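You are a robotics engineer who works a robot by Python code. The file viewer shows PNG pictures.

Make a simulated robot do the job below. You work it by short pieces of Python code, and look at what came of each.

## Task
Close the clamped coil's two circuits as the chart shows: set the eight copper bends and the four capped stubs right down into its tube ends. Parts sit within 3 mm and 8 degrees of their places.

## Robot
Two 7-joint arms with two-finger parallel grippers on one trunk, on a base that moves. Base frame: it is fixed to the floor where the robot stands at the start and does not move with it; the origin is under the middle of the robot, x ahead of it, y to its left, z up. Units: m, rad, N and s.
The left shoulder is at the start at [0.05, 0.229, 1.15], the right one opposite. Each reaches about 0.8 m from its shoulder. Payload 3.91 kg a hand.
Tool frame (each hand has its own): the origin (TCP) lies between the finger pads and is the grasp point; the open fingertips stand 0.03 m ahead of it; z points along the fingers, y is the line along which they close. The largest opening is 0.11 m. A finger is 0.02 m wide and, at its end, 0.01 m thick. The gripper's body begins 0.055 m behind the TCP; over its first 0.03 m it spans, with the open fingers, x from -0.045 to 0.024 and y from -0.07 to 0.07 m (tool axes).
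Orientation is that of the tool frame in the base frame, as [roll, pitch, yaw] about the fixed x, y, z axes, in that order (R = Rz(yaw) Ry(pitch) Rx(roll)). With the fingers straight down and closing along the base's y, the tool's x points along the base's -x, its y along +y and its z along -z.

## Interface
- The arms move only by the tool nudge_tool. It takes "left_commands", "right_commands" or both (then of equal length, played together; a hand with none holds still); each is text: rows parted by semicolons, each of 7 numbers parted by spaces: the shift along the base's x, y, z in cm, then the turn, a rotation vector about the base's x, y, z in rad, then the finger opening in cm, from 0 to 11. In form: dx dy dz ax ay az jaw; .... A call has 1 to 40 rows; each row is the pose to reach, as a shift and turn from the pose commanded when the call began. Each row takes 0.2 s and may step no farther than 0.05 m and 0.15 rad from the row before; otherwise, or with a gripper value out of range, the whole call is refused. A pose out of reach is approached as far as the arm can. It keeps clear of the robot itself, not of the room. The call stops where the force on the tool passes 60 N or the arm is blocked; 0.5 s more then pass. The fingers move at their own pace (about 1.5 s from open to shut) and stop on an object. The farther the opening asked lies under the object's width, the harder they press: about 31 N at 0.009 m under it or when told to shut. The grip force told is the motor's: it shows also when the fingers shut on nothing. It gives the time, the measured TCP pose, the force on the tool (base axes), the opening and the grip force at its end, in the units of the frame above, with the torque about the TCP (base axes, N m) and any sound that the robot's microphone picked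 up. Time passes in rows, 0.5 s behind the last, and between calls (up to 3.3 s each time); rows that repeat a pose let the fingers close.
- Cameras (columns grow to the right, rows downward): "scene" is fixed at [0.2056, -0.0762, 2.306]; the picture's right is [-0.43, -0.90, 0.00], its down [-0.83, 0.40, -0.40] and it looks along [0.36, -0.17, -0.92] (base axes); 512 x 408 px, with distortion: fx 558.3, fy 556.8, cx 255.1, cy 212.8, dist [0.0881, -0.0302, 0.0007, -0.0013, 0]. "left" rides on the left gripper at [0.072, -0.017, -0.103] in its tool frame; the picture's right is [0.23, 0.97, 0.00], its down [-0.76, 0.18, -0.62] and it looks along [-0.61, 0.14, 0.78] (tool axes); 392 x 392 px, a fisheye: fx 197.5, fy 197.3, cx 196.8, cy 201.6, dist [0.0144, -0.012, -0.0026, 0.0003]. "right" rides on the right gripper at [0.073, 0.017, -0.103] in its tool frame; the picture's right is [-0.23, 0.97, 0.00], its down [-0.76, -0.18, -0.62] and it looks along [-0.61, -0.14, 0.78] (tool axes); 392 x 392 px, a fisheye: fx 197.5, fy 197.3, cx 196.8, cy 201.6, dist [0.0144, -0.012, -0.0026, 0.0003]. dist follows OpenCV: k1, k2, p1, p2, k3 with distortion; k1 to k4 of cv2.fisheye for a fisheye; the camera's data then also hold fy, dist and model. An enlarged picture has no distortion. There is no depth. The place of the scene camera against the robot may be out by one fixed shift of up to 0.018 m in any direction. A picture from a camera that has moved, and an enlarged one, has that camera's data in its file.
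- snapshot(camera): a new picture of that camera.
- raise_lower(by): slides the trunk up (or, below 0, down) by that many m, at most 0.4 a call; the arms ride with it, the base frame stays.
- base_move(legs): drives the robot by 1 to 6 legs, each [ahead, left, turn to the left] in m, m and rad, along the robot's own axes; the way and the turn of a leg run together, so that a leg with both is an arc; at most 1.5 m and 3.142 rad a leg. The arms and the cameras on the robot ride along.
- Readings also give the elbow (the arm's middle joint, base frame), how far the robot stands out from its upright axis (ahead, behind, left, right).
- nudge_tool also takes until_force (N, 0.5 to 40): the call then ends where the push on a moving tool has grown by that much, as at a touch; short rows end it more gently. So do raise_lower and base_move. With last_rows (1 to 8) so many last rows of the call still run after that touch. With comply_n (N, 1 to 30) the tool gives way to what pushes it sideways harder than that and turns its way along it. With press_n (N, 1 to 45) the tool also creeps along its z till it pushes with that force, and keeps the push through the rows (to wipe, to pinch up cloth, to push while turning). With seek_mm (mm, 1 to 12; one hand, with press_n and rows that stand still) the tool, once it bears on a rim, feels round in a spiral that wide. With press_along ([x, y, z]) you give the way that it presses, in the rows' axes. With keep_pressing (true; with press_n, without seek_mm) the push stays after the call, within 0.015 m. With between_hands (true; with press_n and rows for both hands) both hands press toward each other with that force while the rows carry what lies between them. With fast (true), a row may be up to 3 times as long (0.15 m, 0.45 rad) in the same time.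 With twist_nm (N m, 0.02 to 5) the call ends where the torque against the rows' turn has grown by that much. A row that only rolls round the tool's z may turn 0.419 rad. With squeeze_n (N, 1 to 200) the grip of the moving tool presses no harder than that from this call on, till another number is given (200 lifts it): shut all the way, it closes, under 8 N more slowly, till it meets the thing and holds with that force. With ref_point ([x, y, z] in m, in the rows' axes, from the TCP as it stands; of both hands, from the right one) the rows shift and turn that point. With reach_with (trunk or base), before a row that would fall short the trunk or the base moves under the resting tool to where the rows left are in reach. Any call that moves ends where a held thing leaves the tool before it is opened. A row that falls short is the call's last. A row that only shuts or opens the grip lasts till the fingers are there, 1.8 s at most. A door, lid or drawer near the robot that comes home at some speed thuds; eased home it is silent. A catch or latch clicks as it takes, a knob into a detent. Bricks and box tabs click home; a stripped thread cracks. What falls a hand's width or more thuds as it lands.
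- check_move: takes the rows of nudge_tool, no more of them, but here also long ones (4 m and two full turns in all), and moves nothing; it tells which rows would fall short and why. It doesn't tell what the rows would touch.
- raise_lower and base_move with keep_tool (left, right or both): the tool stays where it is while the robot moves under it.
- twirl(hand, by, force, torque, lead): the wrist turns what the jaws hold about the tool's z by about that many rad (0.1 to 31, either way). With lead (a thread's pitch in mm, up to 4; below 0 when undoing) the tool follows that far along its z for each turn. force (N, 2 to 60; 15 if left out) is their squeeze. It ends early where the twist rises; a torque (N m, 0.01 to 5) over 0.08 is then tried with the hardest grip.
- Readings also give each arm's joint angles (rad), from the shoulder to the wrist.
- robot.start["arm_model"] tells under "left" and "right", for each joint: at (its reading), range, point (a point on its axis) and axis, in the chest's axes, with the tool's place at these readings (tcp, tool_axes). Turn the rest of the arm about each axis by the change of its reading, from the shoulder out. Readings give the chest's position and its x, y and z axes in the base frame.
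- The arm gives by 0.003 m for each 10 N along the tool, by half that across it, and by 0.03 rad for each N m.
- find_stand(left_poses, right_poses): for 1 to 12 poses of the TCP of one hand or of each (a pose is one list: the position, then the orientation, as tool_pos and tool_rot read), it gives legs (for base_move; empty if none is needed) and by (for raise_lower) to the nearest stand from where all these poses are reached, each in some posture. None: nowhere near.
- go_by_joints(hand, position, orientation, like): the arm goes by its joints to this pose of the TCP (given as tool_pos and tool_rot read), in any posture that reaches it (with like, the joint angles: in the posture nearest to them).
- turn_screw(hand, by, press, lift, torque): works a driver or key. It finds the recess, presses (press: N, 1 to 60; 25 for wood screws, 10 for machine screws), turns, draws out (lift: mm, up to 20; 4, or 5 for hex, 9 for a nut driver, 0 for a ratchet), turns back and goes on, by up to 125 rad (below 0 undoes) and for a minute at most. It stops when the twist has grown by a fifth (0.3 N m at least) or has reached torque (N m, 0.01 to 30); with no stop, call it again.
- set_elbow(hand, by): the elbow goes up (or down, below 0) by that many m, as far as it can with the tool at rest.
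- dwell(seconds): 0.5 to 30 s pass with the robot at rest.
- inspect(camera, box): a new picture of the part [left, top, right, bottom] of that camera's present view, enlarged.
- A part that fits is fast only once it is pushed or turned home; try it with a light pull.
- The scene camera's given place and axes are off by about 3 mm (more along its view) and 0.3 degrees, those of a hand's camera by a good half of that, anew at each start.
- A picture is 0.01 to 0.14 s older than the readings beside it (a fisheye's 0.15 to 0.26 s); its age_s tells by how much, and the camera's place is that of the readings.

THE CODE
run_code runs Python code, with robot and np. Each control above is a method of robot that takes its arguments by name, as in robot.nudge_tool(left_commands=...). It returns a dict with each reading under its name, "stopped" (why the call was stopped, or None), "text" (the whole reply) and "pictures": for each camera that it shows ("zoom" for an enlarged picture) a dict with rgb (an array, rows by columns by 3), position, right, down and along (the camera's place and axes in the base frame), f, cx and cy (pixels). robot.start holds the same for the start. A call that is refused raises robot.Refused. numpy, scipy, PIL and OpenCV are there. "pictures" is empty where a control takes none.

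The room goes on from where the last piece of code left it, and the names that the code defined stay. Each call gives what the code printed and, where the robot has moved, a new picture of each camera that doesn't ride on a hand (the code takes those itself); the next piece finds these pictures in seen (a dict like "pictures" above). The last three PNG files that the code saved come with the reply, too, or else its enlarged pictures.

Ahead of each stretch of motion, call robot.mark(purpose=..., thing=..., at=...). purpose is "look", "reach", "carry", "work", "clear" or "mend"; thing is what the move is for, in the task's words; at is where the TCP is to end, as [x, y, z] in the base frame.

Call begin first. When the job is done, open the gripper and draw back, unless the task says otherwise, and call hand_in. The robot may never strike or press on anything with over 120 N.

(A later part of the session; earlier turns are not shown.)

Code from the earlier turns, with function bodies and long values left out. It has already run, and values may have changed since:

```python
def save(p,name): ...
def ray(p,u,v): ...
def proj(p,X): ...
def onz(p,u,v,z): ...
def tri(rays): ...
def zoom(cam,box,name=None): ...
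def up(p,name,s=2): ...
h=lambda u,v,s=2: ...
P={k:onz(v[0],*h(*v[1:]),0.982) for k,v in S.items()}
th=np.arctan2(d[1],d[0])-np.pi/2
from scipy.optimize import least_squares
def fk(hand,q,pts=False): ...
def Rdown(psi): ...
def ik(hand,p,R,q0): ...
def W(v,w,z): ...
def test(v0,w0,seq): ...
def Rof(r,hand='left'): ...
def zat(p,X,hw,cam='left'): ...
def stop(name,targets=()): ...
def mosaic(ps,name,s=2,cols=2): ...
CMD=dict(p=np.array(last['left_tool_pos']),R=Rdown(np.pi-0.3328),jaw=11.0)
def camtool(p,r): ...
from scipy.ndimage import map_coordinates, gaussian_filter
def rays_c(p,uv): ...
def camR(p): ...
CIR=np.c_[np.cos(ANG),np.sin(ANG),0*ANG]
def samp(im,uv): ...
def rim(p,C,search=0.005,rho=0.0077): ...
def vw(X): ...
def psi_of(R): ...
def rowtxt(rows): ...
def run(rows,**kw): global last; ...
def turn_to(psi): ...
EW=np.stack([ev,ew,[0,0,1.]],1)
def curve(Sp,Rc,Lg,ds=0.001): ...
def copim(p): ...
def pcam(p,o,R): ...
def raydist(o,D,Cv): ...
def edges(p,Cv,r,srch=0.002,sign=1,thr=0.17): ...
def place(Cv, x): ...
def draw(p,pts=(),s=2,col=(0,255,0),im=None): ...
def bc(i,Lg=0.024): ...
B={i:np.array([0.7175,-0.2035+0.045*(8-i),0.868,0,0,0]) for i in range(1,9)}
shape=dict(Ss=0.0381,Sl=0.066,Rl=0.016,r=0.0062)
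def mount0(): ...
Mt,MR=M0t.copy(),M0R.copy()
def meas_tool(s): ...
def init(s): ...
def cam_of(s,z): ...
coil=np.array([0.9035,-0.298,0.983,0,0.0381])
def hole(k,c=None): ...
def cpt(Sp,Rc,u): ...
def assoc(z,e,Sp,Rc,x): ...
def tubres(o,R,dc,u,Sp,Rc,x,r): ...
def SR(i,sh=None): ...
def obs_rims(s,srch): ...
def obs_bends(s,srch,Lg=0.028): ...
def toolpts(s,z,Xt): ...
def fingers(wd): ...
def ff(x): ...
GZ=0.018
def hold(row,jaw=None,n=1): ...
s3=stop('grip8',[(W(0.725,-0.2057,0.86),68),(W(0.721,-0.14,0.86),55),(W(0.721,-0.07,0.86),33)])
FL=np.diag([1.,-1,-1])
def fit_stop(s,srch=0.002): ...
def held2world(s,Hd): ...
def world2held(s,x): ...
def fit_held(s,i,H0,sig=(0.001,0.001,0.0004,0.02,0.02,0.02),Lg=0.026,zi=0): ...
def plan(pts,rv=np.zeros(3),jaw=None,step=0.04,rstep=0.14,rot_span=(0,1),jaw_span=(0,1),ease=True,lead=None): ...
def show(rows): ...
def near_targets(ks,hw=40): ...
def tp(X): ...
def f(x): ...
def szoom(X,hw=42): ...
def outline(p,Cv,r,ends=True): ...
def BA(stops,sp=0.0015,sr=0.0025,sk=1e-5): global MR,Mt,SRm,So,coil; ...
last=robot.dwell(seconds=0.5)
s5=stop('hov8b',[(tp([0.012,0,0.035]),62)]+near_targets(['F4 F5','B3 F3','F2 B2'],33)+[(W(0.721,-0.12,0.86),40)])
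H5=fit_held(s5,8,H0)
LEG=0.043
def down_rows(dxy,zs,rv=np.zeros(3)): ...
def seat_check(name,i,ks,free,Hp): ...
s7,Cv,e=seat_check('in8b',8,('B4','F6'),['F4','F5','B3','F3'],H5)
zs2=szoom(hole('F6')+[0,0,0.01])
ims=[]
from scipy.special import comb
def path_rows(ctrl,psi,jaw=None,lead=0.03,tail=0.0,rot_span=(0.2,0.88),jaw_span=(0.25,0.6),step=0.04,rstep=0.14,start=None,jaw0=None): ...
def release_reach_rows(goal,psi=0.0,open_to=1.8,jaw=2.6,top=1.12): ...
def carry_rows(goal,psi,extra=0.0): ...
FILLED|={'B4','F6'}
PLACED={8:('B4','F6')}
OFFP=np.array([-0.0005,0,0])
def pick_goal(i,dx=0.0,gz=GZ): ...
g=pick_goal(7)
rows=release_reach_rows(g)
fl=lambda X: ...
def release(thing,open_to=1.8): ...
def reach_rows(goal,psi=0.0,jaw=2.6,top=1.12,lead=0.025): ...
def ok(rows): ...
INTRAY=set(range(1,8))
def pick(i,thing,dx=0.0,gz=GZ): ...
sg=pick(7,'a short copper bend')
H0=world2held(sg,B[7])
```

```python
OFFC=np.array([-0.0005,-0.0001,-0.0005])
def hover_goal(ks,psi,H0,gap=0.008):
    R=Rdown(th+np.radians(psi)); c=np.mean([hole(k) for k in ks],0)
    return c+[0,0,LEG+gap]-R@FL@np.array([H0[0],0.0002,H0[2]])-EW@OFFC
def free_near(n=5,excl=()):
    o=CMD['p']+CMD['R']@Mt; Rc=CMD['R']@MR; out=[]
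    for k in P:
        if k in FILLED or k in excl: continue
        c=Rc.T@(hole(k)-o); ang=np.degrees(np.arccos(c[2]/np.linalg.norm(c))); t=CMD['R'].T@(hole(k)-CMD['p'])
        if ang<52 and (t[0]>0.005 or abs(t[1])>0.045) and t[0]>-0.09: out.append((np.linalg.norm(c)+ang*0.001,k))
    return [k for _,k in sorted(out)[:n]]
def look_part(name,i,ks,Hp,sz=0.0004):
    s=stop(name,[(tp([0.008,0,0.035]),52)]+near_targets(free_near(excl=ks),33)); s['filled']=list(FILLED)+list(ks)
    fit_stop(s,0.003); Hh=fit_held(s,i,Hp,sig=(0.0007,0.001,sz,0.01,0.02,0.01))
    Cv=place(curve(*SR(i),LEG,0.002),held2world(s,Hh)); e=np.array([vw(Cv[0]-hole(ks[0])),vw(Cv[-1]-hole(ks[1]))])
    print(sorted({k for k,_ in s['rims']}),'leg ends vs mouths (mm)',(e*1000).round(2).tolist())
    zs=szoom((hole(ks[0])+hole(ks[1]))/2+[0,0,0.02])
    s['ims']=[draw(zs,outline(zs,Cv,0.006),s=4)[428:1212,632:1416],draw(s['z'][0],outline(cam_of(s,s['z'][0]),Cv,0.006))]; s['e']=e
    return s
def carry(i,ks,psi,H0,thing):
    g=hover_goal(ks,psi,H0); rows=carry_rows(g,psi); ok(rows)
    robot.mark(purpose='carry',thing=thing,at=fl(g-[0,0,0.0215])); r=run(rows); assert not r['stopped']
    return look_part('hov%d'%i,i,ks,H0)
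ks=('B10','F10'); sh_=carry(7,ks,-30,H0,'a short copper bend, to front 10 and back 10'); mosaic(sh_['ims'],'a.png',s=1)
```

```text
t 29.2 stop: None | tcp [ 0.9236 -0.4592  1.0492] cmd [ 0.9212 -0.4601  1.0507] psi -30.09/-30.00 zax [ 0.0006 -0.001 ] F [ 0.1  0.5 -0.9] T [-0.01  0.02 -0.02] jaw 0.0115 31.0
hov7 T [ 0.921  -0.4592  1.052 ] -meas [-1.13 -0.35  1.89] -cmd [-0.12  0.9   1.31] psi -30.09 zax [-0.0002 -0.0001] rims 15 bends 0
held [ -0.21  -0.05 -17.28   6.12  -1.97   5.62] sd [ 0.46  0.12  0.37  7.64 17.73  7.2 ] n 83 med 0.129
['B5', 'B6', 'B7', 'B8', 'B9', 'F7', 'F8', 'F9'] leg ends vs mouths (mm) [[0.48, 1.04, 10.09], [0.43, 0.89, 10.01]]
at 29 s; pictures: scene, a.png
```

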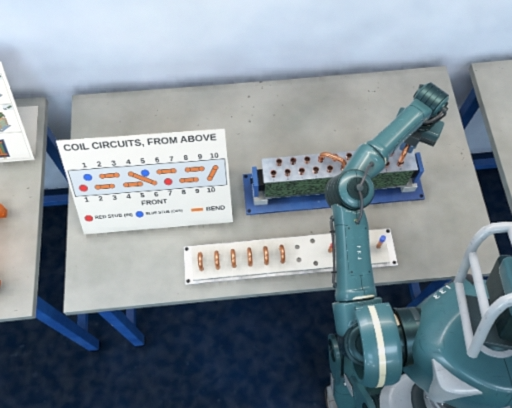

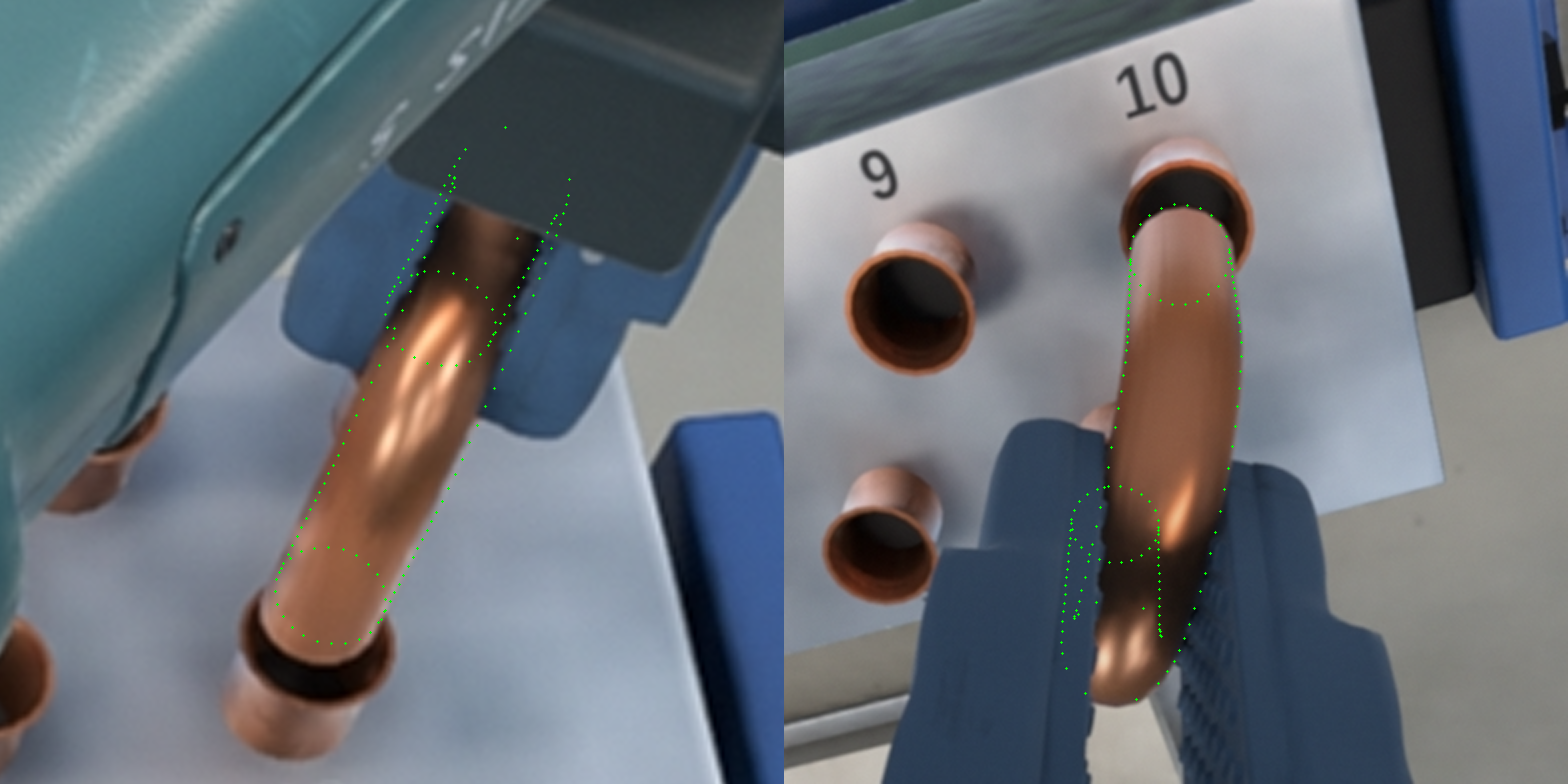

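```python
def insert(dxy,hz,over=6.0,rv=np.zeros(3),leg=LEG):
    zseat=coil[2]-0.0135+leg-hz-OFFC[2]; D=(CMD['p'][2]-zseat)*1000+over
    zs=list(np.linspace(0,D-3,int(np.ceil((D-3)/3))+1)[1:])+[D-1,D]
    return run(down_rows(dxy,zs,rv),until_force=16)
r=insert((0.0,-0.0011),sh_['H'][2])
si=look_part('in7',7,ks,sh_['H'],0.001); mosaic(si['ims'],'a.png',s=1)
```

```text
t 31.6 stop: None | tcp [ 0.9222 -0.4618  1.0283] cmd [ 0.9212 -0.4612  1.023 ] psi -30.09/-30.00 zax [ 0.0029 -0.001 ] F [ 1.8 -0.3 10.4] T [ 0.07  0.09 -0.01] jaw 0.0115 30.9
in7 T [ 0.9209 -0.4602  1.028 ] -meas [-0.52  0.69 -0.62] -cmd [-0.29  0.98  5.04] psi -30.03 zax [ 0.0022 -0.0001] rims 12 bends 0
held [ -0.02   0.02 -16.62   1.84  -6.16   8.77] sd [ 0.5   0.17  0.69  8.01 18.45  7.89] n 77 med 0.098
['B5', 'B6', 'B7', 'B8', 'B9', 'F7', 'F8', 'F9'] leg ends vs mouths (mm) [[0.75, -0.2, -13.15], [0.63, -0.49, -13.45]]
at 32 s; pictures: scene, a.png
```

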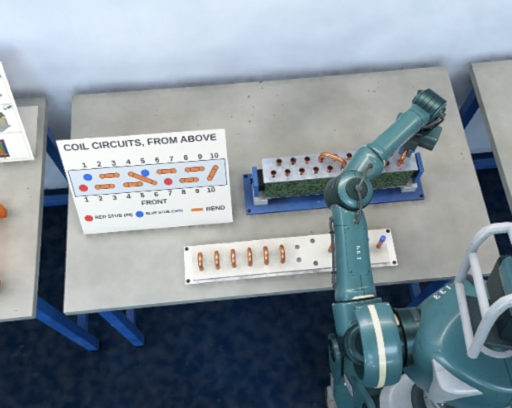

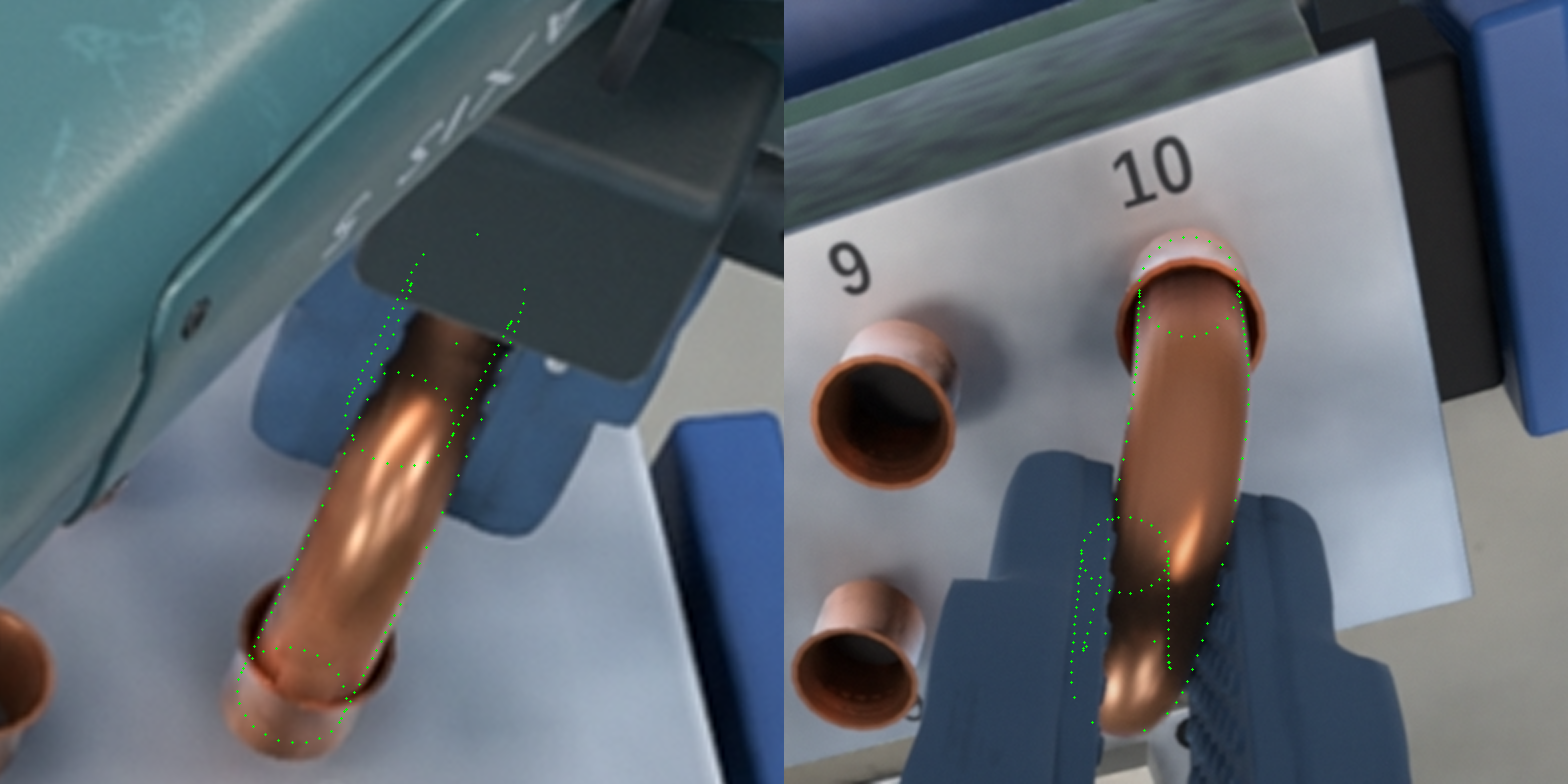

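```python
def endarc(zc,C,axis_dir,r=0.0059,srch=0.0018):
    im=gaussian_filter(zc['rgb'][...,0].astype(float),0.6); out=[]; rr=np.arange(r-srch,r+srch,0.00004)
    a0=np.arctan2(axis_dir[1],axis_dir[0])
    for a in a0+np.linspace(-0.9,0.9,19):
        uv=proj(zc,C+rr[:,None]*[np.cos(a),np.sin(a),0]); b=samp(im,uv)
        if np.isnan(b).any(): continue
        g=-np.gradient(gaussian_filter(b,2)); k=np.argmax(g)
        if 12<k<len(rr)-13 and b[k+12]<0.55*b[k-12]: out.append(uv[k])
    return np.array(out).reshape(-1,2)
def fit_held(s,i,H0,sig=(0.001,0.001,0.0004,0.02,0.02,0.02),Lg=0.026,zi=0):
    z=s['z'][zi]; copim(z); zc=cam_of(s,z); Hd=H0.copy(); o=zc['position']; Rc=camR(zc)
    endp=lambda Hn:place(np.array([[SR(i)[0]/2,0,-LEG]]),held2world(s,Hn))[0]
    for sr in (0.002,0.001,0.0007):
        x=held2world(s,Hd); e=edges(zc,place(curve(*SR(i),Lg,0.0007),x),shape['r'],sr); dc,u=assoc(zc,e,*SR(i),x)
        C=endp(Hd); ea=endarc(zc,C,o-C) if C[2]>coil[2]+0.002 else np.zeros((0,2)); De=rays_c(zc,ea)@Rc.T
        def f(d):
            Hn=Hd+d*1e-3; a=tubres(o,Rc,dc,u,*SR(i),held2world(s,Hn),shape['r'])/0.00015
            C=endp(Hn); b=(np.linalg.norm(o+De*((C[2]-o[2])/De[:,2])[:,None]-C,axis=1)-0.0059)/0.00012
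            a=np.r_[a,b]
            return np.r_[(Hn-H0)/np.array(sig),0.5*np.sign(a)*np.sqrt(np.log1p(a*a))]
        so=least_squares(f,np.zeros(6),method='lm'); Hd=Hd+so.x*1e-3
    print('held',(Hd*1000).round(2),'n',len(e),len(ea))
    s['he']=e; s['H']=Hd
    return Hd
fit_held(sh_,7,H0,sig=(0.0007,0.001,0.0004,0.01,0.02,0.01))
def next_bend(prev_i,prev_ks,i,ks,psi,thing,dx=0.0,gz=GZ,open_to=1.8):
    global sg,H0
    FILLED.update(prev_ks); PLACED[prev_i]=prev_ks
    release('the seated copper bend',open_to)
    sg=pick(i,'a short copper bend',dx,gz); assert 0.010<last['left_gripper_width']<0.013
    fit_stop(sg); H0=world2held(sg,B[i]); print((H0*1000).round(2)); assert abs(H0[0]+dx)<0.003 and abs(H0[2]+gz)<0.003
    return carry(i,ks,psi,H0,thing)
pk=ks; ks=('B8','B9'); sh_=next_bend(7,pk,6,ks,90,'a short copper bend, to back 8 and 9'); mosaic(sh_['ims'],'a.png',s=1); print(last['left_joint angles'])
```

```text
held [ -0.35  -0.01 -17.29   1.63  -0.48   4.47] n 84 19
t 32.3 stop: None | tcp [ 0.921  -0.4613  1.0267] cmd [ 0.9212 -0.4612  1.0273] psi -30.09/-30.00 zax [ 0.0029 -0.001 ] F [ 0.5 -0.6  0. ] T [ 0.02  0.01 -0.03] jaw 0.0185 0.0
t 36.4 stop: None | tcp [ 0.7213 -0.1172  0.8852] cmd [ 0.7217 -0.1166  0.8856] psi -0.12/0.00 zax [-0.004   0.0006] F [ 0.4  0.8 -0.6] T [ 0.   -0.01  0.02] jaw 0.0255 0.1
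t 37.1 stop: None | tcp [ 0.7213 -0.1172  0.8851] cmd [ 0.7217 -0.1166  0.8856] psi -0.12/0.00 zax [-0.004   0.0006] F [ 0.2 -0.2  0.3] T [ 0.02  0.01 -0.03] jaw 0.0111 30.7
grip6 T [ 0.7208 -0.1171  0.8843] -meas [ 0.53 -0.24 -1.06] -cmd [-0.9  -0.46 -1.27] psi -0.19 zax [-0.004   0.0003] rims 0 bends 7
[  0.46   0.46 -16.78  -9.12  -4.31   0.85]
t 41.2 stop: None | tcp [ 0.9374 -0.412   1.0498] cmd [ 0.9377 -0.4127  1.05  ] psi 90.06/90.00 zax [-0.0006 -0.004 ] F [-0.2  0.   0.1] T [-0.02 -0.01  0.01] jaw 0.0111 30.2
hov6 T [ 0.9377 -0.4108  1.0511] -meas [0.67 1.89 1.19] -cmd [0.01 1.94 1.14] psi 90.09 zax [ 0.0002 -0.0049] rims 5 bends 0
held [  0.66  -0.02 -16.57   7.12  -7.8    6.89] n 103 19
['B6', 'B7', 'F7', 'F8', 'F9'] leg ends vs mouths (mm) [[0.27, 2.26, 9.91], [0.59, 2.3, 9.79]]
[1.904, 0.099, -1.915, 0.96, -1.121, 1.518, 2.344]
at 41 s; pictures: scene, a.png
```

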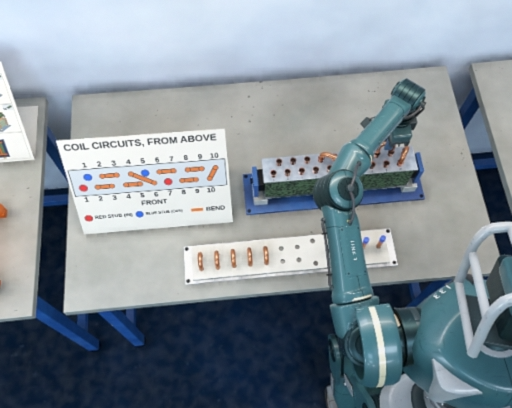

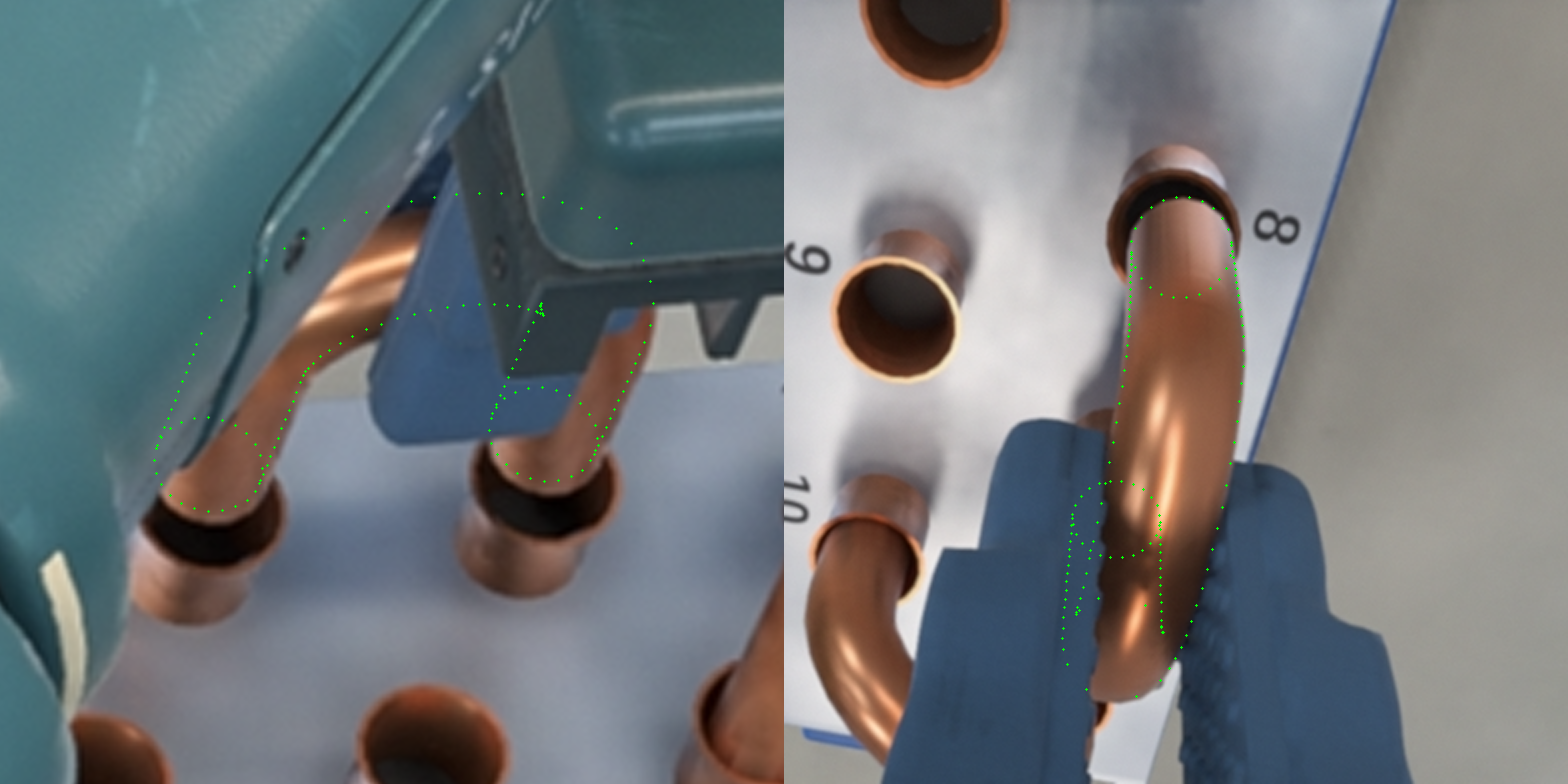

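```python
r=insert((-0.0002,-0.0018),sh_['H'][2])
si=look_part('in6',6,ks,sh_['H'],0.001); mosaic(si['ims'],'a.png',s=1)
```

```text
t 43.9 stop: None | tcp [ 0.9374 -0.4133  1.0274] cmd [ 0.9375 -0.4145  1.0223] psi 90.12/90.00 zax [ 0.0056 -0.002 ] F [-0.3  3.  12.6] T [ 0.14  0.03 -0.02] jaw 0.0111 30.9
in6 T [ 0.9368 -0.413   1.0272] -meas [ 0.14  1.32 -1.05] -cmd [-0.77  1.49  4.91] psi 90.12 zax [ 0.0066 -0.0027] rims 5 bends 0
held [  0.86  -0.12 -16.36   5.35 -12.75   8.46] n 89 0
['B6', 'B7', 'F7', 'F8', 'F9'] leg ends vs mouths (mm) [[-0.2, 0.56, -13.69], [0.2, 0.59, -14.07]]
at 44 s; pictures: scene, a.png
```

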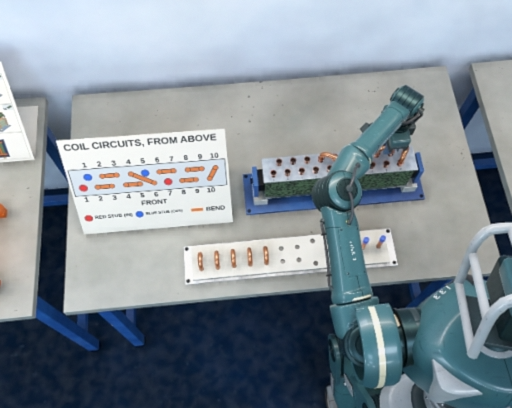

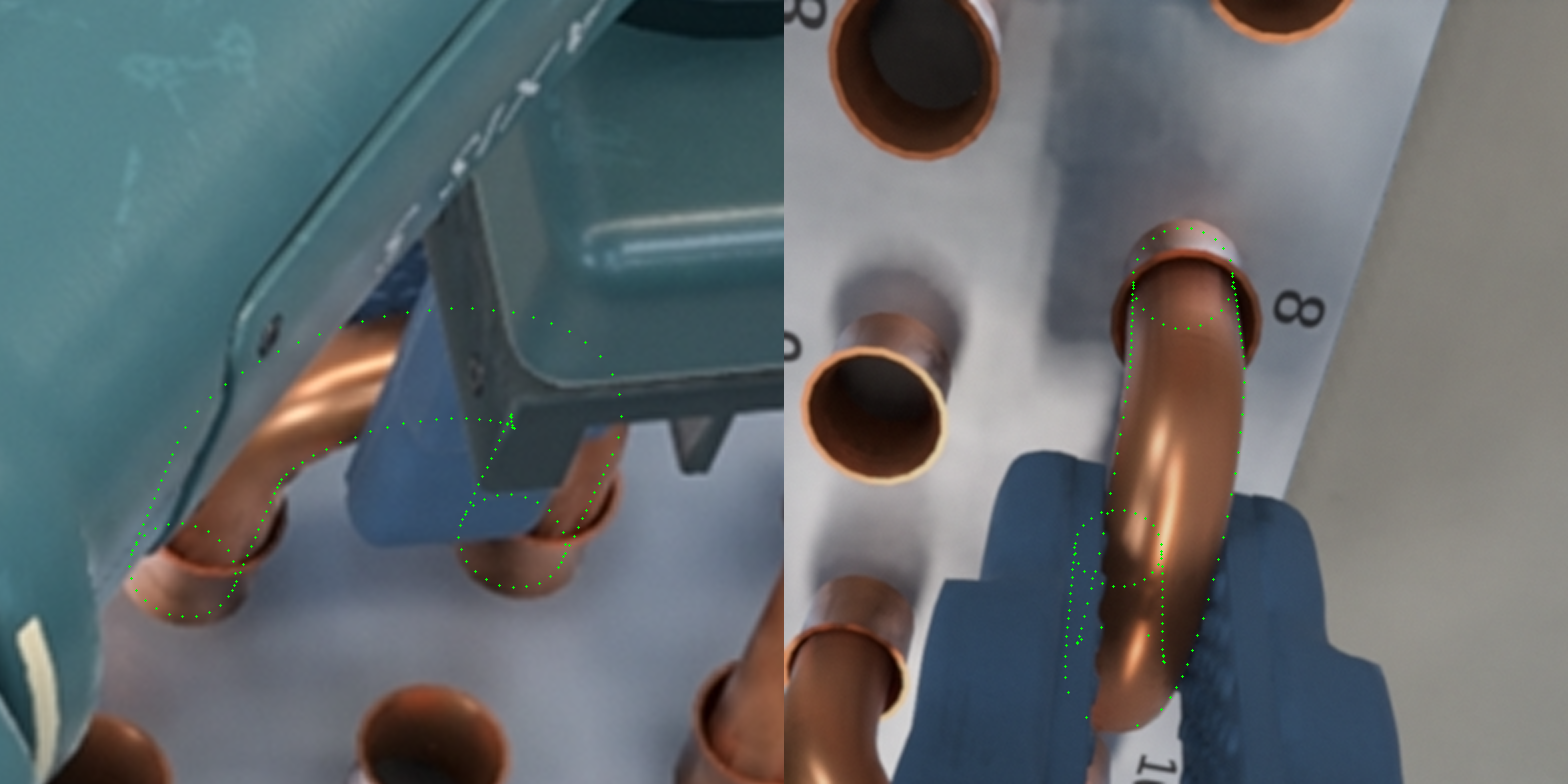

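```python
OFFC=np.array([-0.0003,0.001,-0.0007])
pk=ks; ks=('F8','F9'); sh_=next_bend(6,pk,5,ks,90,'a short copper bend, to front 8 and 9'); mosaic(sh_['ims'],'a.png',s=1); print(last['left_joint angles'])
```

```text
t 44.7 stop: None | tcp [ 0.9373 -0.4164  1.0256] cmd [ 0.9375 -0.4145  1.0264] psi 90.24/90.00 zax [-0.0006 -0.002 ] F [ 0.3 -0.9  0.7] T [-0.03 -0.   -0.01] jaw 0.0183 0.0
t 49.1 stop: None | tcp [ 0.722  -0.0708  0.8847] cmd [ 0.7218 -0.072   0.8856] psi 0.05/0.00 zax [0.004  0.0026] F [ 0.2 -1.   0. ] T [0.   0.   0.03] jaw 0.025 0.1
t 49.9 stop: None | tcp [ 0.7218 -0.071   0.8847] cmd [ 0.7218 -0.072   0.8856] psi 0.05/0.00 zax [0.004  0.0026] F [-0.3  0.3  1.2] T [ 0.05 -0.01  0.01] jaw 0.0111 30.8
grip5 T [ 0.7218 -0.0719  0.8853] -meas [ 1.28 -0.89 -0.58] -cmd [-0.    0.08 -0.27] psi 0.04 zax [0.0026 0.0008] rims 0 bends 7
[ -0.54  -0.09 -17.51 -12.75   2.43  -6.61]
t 54.0 stop: None | tcp [ 0.9061 -0.3933  1.0503] cmd [ 0.9046 -0.3938  1.0509] psi 89.95/90.00 zax [ 0.0016 -0.003 ] F [ 0.6  0.2 -0.7] T [ 0.   -0.04  0.01] jaw 0.0111 30.8
hov5 T [ 0.9049 -0.3921  1.0531] -meas [-0.29  1.46  2.62] -cmd [0.34 1.74 2.17] psi 89.95 zax [ 0.0023 -0.0026] rims 6 bends 0
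held [ -0.41  -0.13 -17.28  -3.13 -11.08   1.89] n 104 19
['B5', 'B6', 'B7', 'F7'] leg ends vs mouths (mm) [[1.22, 1.17, 11.26], [1.26, 1.21, 10.94]]
[1.96, 0.236, -1.916, 1.218, -1.127, 1.478, 2.449]
at 54 s; pictures: scene, a.png
```

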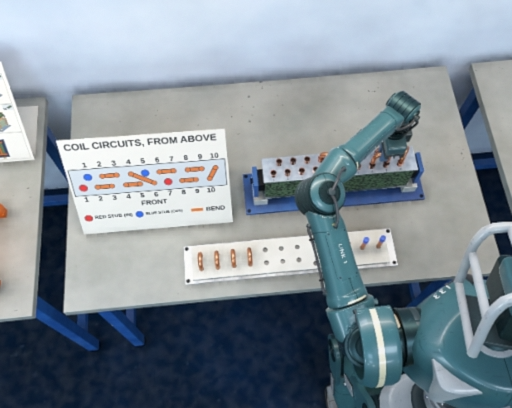

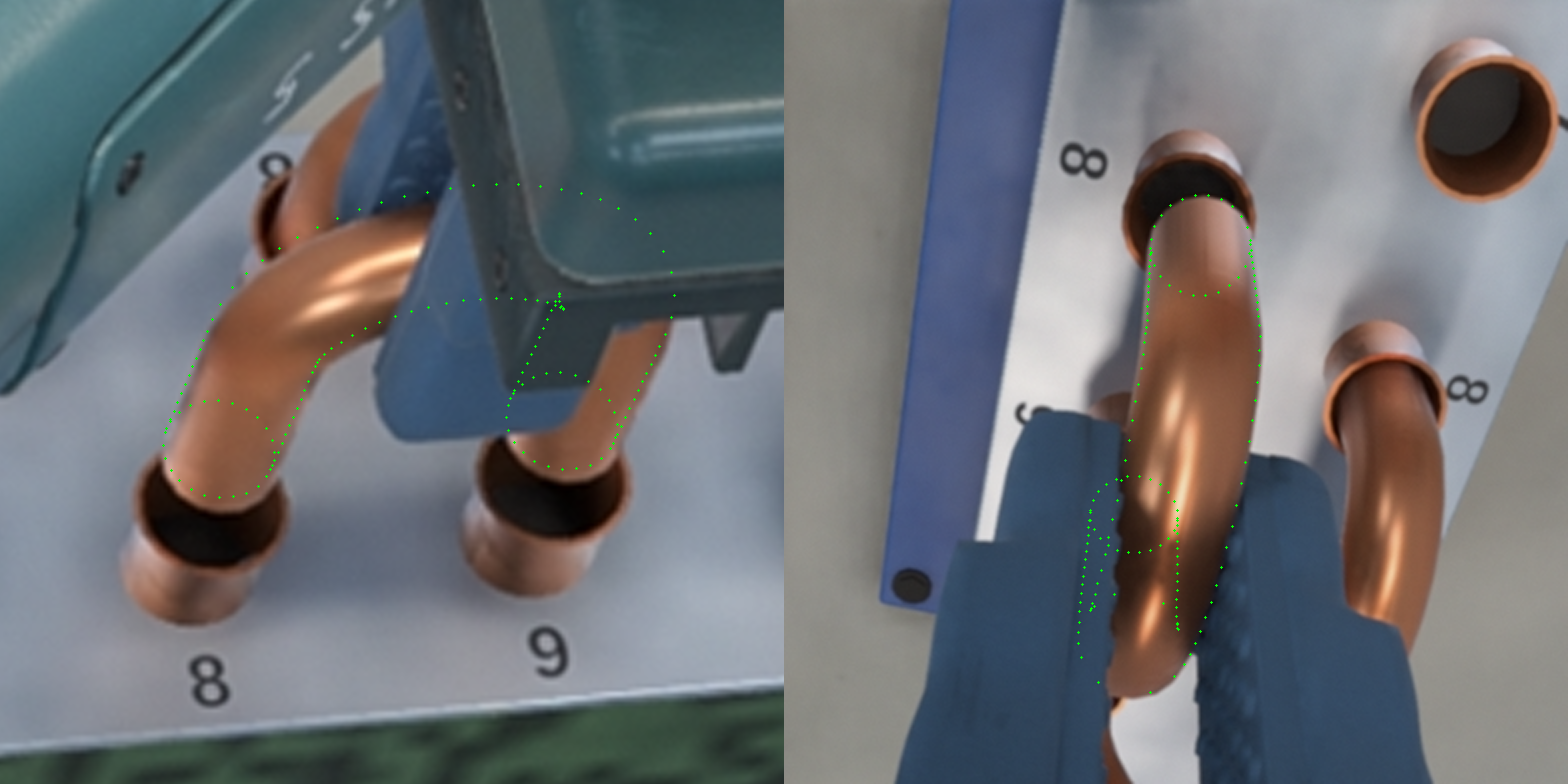

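```python
r=insert((-0.001,-0.0004),sh_['H'][2],over=6.5)
si=look_part('in5',5,ks,sh_['H'],0.001); mosaic(si['ims'],'a.png',s=1)
```

```text
t 56.4 stop: None | tcp [ 0.9042 -0.3942  1.0278] cmd [ 0.9036 -0.3942  1.0227] psi 90.01/90.00 zax [ 0.0036 -0.001 ] F [-0.1  1.5 12.1] T [ 0.15  0.06 -0.02] jaw 0.0111 31.5
in5 T [ 0.9032 -0.3929  1.0278] -meas [-0.04  1.47 -0.4 ] -cmd [-0.37  1.32  5.13] psi 90.03 zax [ 0.0038 -0.0022] rims 3 bends 0
held [ -0.3    0.09 -16.51   3.98 -12.66   4.01] n 108 0
['B6', 'B7', 'F7'] leg ends vs mouths (mm) [[-0.99, 0.56, -13.2], [-0.81, 0.59, -13.6]]
at 56 s; pictures: scene, a.png
```

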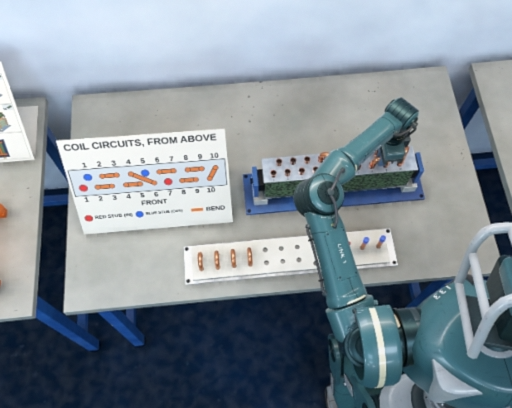

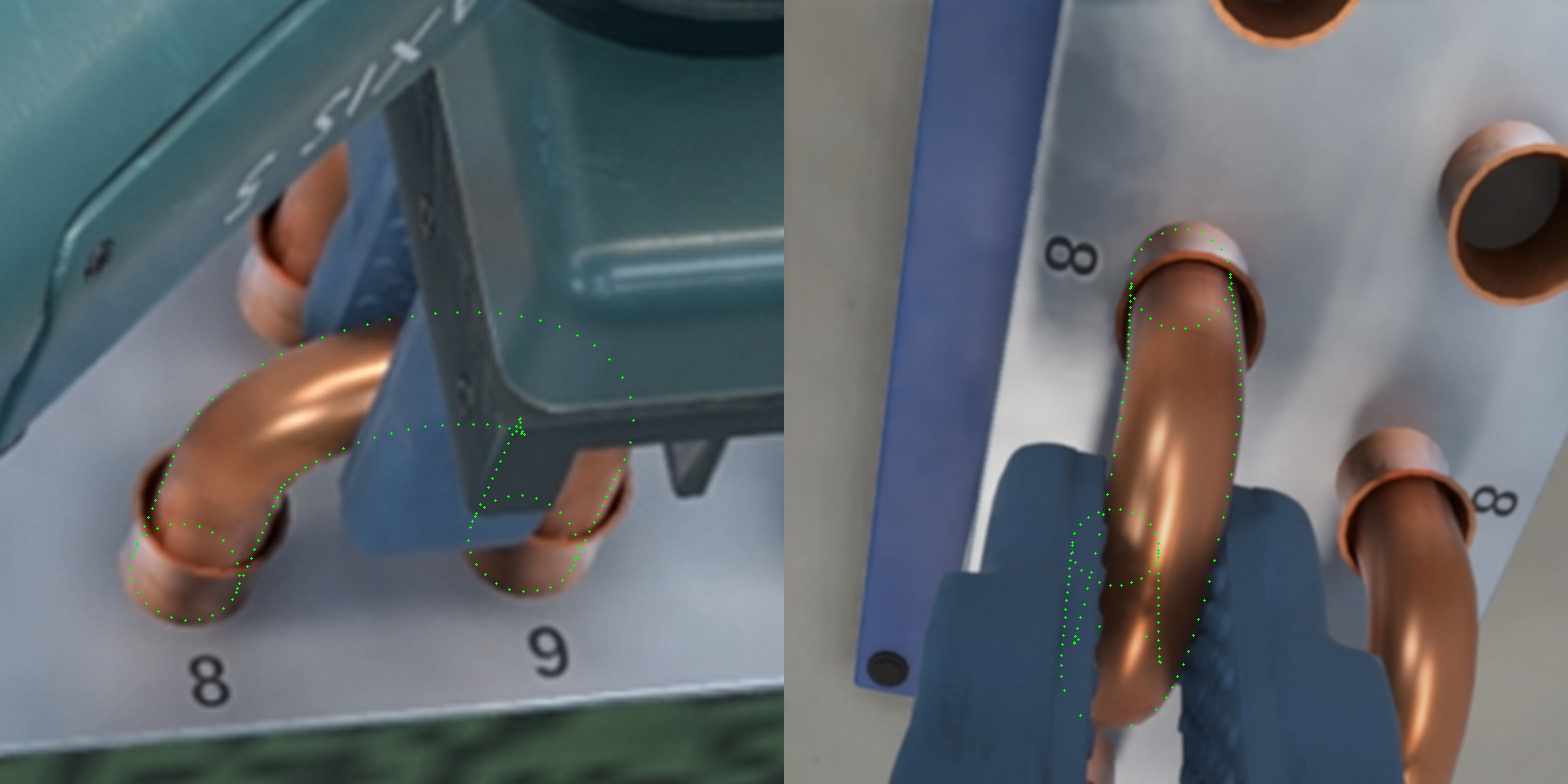

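```python
OFFC=np.array([0.0,0.0011,-0.0007])
pk=ks; ks=('B6','B7'); sh_=next_bend(5,pk,4,ks,90,'a short copper bend, to back 6 and 7'); mosaic(sh_['ims'],'a.png',s=1); print(last['left_joint angles'])
```

```text
t 57.5 stop: None | tcp [ 0.9051 -0.3938  1.0272] cmd [ 0.9036 -0.3942  1.0268] psi 90.01/90.00 zax [ 0.0026 -0.001 ] F [-0.3  0.6  0.1] T [0.02 0.01 0.01] jaw 0.0181 0.1
t 61.8 stop: None | tcp [ 0.7214 -0.0255  0.885 ] cmd [ 0.7217 -0.0271  0.8856] psi -0.12/0.00 zax [-0.002   0.0016] F [-0.6 -0.6  0.5] T [ 0.02 -0.03 -0.01] jaw 0.0256 0.0
t 62.6 stop: None | tcp [ 0.7215 -0.0255  0.8851] cmd [ 0.7217 -0.0271  0.8856] psi -0.12/0.00 zax [0.     0.0016] F [-0.1 -0.   0.4] T [-0.01 -0.05 -0.03] jaw 0.0114 30.9
grip4 T [ 0.7212 -0.0271  0.8848] -meas [-0.01 -1.26 -0.77] -cmd [-0.55 -0.02 -0.84] psi -0.04 zax [-0.0011  0.0004] rims 0 bends 6
[  0.07   0.02 -17.03 -10.2   -1.36  -6.21]
t 66.7 stop: None | tcp [ 0.9388 -0.3384  1.05  ] cmd [ 0.9372 -0.3375  1.0504] psi 90.01/90.00 zax [-0.0046  0.002 ] F [ 0.3  0.5 -0.1] T [-0.02 -0.02 -0.01] jaw 0.0114 31.3
hov4 T [ 0.9383 -0.3373  1.0517] -meas [0.65 1.23 1.73] -cmd [1.1  0.19 1.29] psi 90.05 zax [-0.0035  0.0023] rims 3 bends 0
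held [  0.37  -0.06 -16.87   1.41 -12.36   1.08] n 99 19
['B5', 'F5', 'F7'] leg ends vs mouths (mm) [[1.05, 0.04, 10.44], [1.12, 0.08, 9.89]]
[1.92, 0.291, -1.916, 1.091, -1.164, 1.527, 2.285]
at 67 s; pictures: scene, a.png
```

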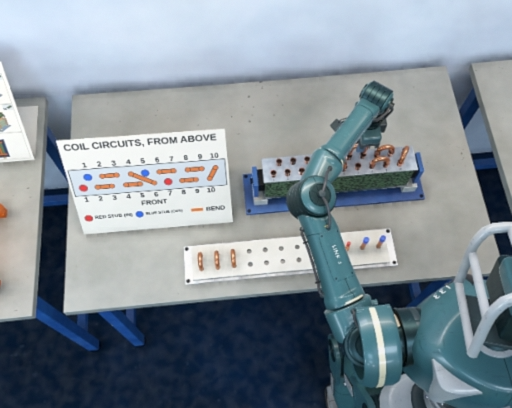

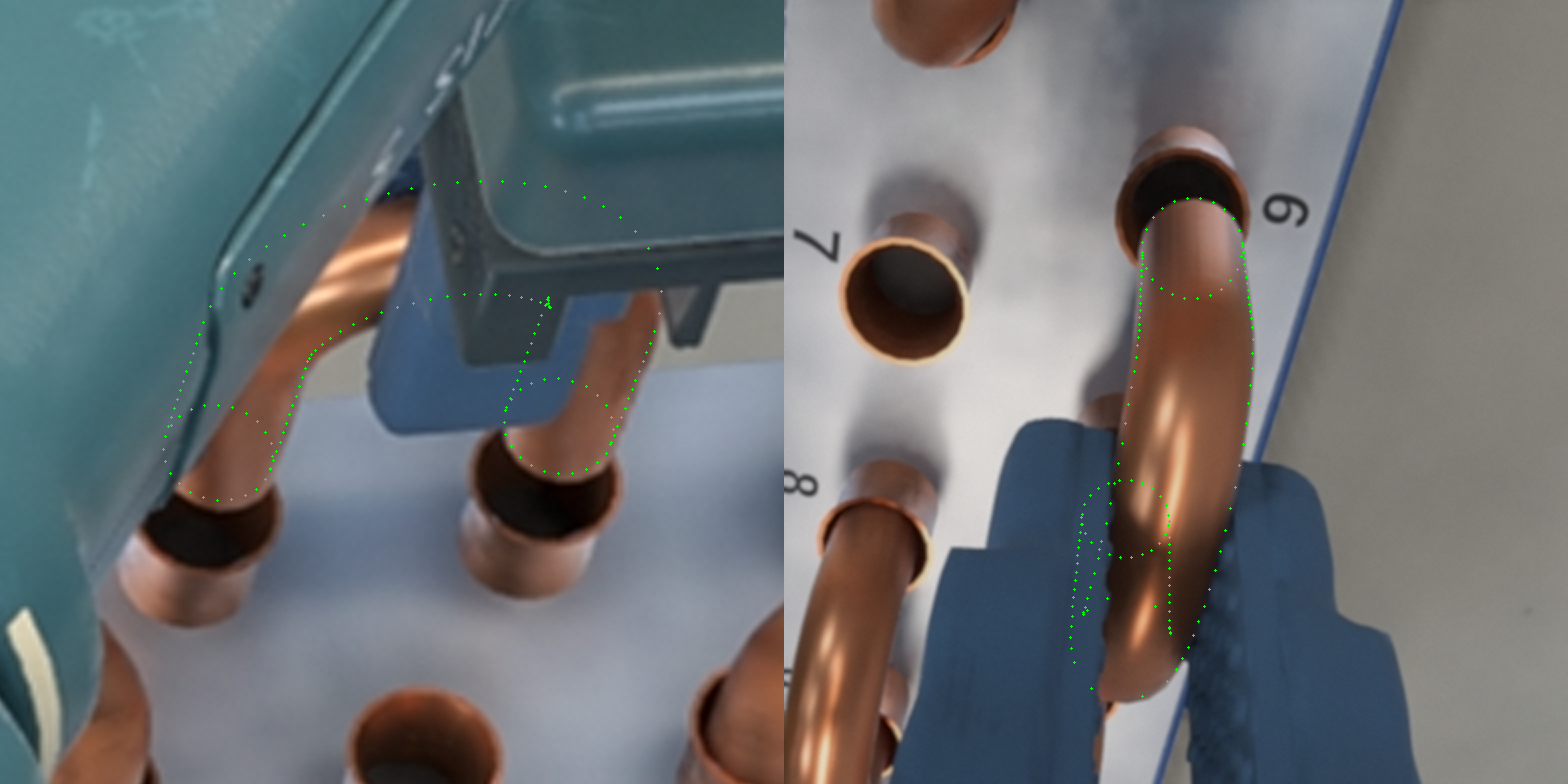

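```python
r=insert((-0.0007,0.0004),sh_['H'][2],over=6.5)
si=look_part('in4',4,ks,sh_['H'],0.001); mosaic(si['ims'],'a.png',s=1)
# clearance of the rear finger to the long bend for front 4-5
xl=np.r_[vw((hole('B4')+hole('F6'))/2)+[0,0,0.0295],0,0,np.radians(60)]; CL=place(curve(*SR(8),LEG,0.0005),xl)@EW
c=vw((hole('F4')+hole('F5'))/2)+[0,0,0.0295]
for dx in (0,0.002,0.003):
    for half in (0.0065,0.008,0.009):
        lo=c+[half,dx-0.01,-0.013]; hi=c+[half+0.0105,dx+0.01,0.02]
        print(dx,half,round((np.linalg.norm(np.maximum(0,np.maximum(lo-CL,CL-hi)),axis=1).min()-0.006)*1000,2))
```

```text
t 69.1 stop: None | tcp [ 0.9375 -0.3372  1.0286] cmd [ 0.9365 -0.3371  1.0223] psi 90.12/90.00 zax [ 0.0046 -0.001 ] F [ 1.7  0.6 10.8] T [ 0.01 -0.03 -0.03] jaw 0.0114 30.7
in4 T [ 0.9363 -0.3366  1.0272] -meas [-0.57  1.36 -0.99] -cmd [-0.27  0.55  4.89] psi 90.06 zax [ 0.0055 -0.0006] rims 3 bends 0
held [  0.61  -0.13 -16.4    2.26 -17.88   3.63] n 85 0
['B5', 'F5', 'F7'] leg ends vs mouths (mm) [[-0.51, 1.11, -13.61], [-0.32, 1.15, -14.26]]
0 0.0065 2.79
0 0.008 1.49
0 0.009 0.62
0.002 0.0065 3.79
0.002 0.008 2.49
0.002 0.009 1.62
0.003 0.0065 4.29
0.003 0.008 2.99
0.003 0.009 2.12
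at 69 s; pictures: scene, a.png
```

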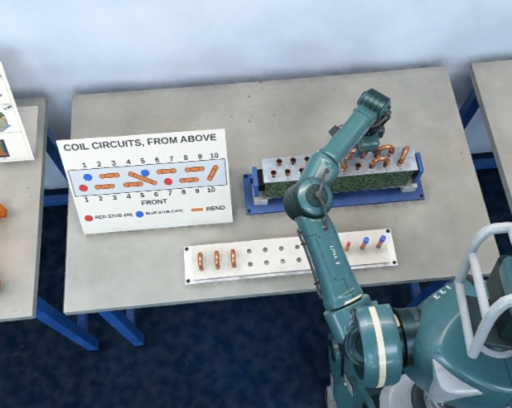

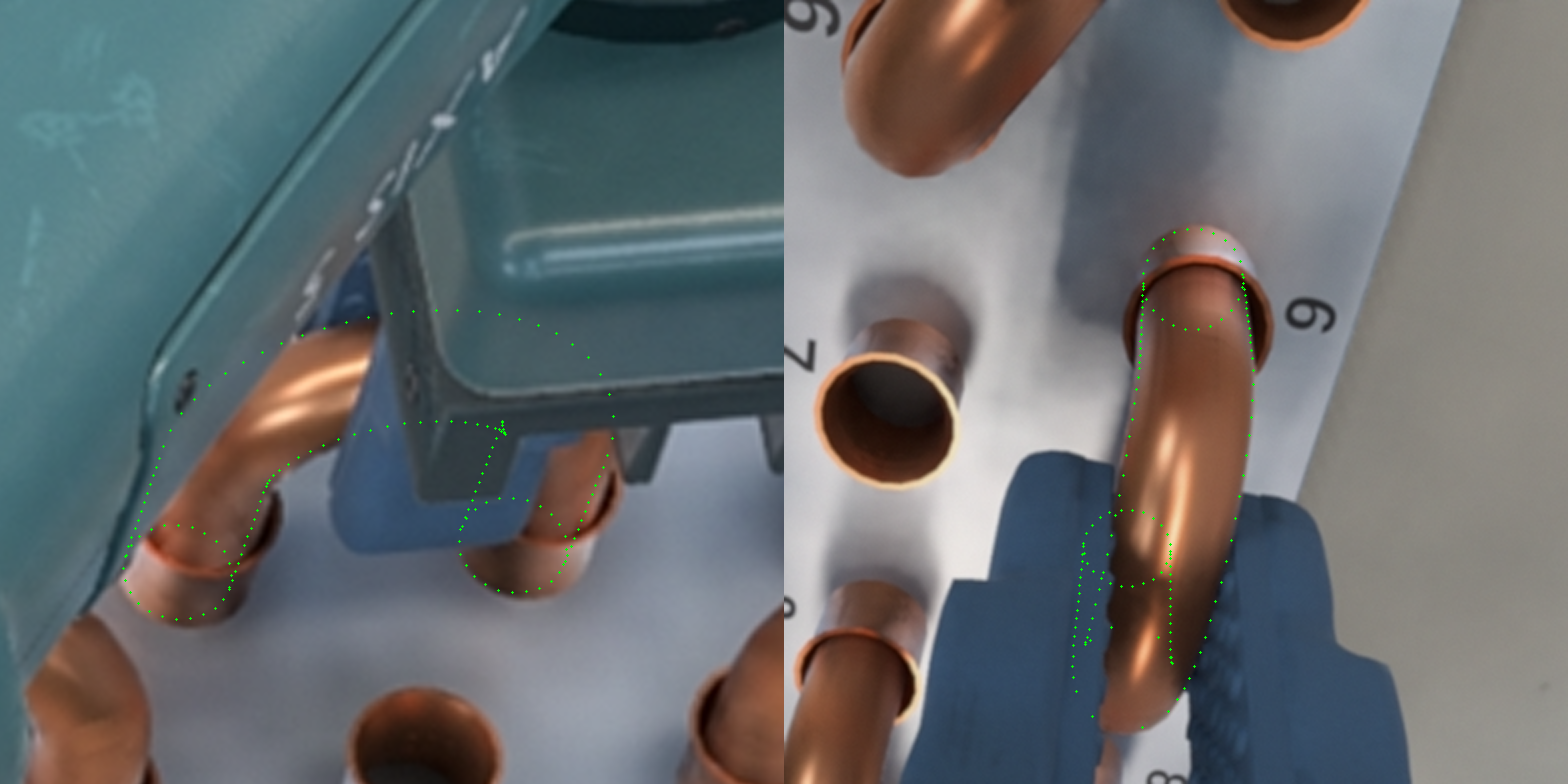

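```python
OFFC=np.array([0.0003,0.0007,-0.0007])
def carry_rows(goal,psi,extra=0.0,tail=0.03):
    a=vw(CMD['p']); g=vw(goal)
    return path_rows([W(a[0],a[1],g[2]+0.02+extra),W(a[0]+0.02,a[1]+0.3*(g[1]-a[1]),g[2]+0.06+extra),W(g[0],g[1],g[2]+0.09+extra),goal],psi,lead=0.03,tail=tail,rot_span=(0.15,0.86))
pk=ks; ks=('F4','F5'); sh_=next_bend(4,pk,3,ks,90,'a short copper bend, to front 4 and 5',dx=0.002); mosaic(sh_['ims'],'a.png',s=1); print(last['left_joint angles'])
```

```text
t 69.8 stop: None | tcp [ 0.9368 -0.3386  1.027 ] cmd [ 0.9365 -0.3371  1.0276] psi 90.01/90.00 zax [-0.0036  0.001 ] F [-0.6 -0.1 -1. ] T [-0.05  0.01 -0.03] jaw 0.0182 0.1
t 74.2 stop: None | tcp [0.7242 0.0171 0.885 ] cmd [0.7237 0.0179 0.8856] psi -0.01/0.00 zax [-0.004  -0.0026] F [-0.   0.6  0.4] T [0.02 0.01 0.02] jaw 0.0242 0.1
t 74.9 stop: None | tcp [0.7242 0.0172 0.8849] cmd [0.7237 0.0179 0.8856] psi -0.01/0.00 zax [-0.004  -0.0026] F [ 0.7 -0.3 -0.1] T [0.   0.   0.01] jaw 0.011 31.0
grip3 T [0.7235 0.0171 0.8834] -meas [ 0.05 -0.65 -1.83] -cmd [-0.22 -0.8  -2.17] psi -0.01 zax [-0.0033 -0.0028] rims 0 bends 5
[ -2.23   0.84 -15.8    2.49  -3.27   1.05]
t 79.0 stop: None | tcp [ 0.9043 -0.2408  1.0481] cmd [ 0.904  -0.2398  1.0492] psi 89.72/90.00 zax [0.0026 0.003 ] F [0.1 0.3 1.1] T [ 0.02 -0.02  0.  ] jaw 0.011 30.8
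hov3 T [ 0.9028 -0.24    1.0505] -meas [-0.34  0.89  1.91] -cmd [-1.22 -0.18  1.24] psi 89.83 zax [0.0028 0.002 ] rims 9 bends 0
held [ -2.18   0.09 -15.51  16.77  -9.05   9.71] n 98 19
['B1', 'B2', 'B3', 'F2', 'F3'] leg ends vs mouths (mm) [[-2.1, -0.34, 10.45], [-1.84, -0.31, 10.03]]
[1.878, 0.632, -1.778, 1.381, -1.326, 1.593, 2.274]
at 79 s; pictures: scene, a.png
```

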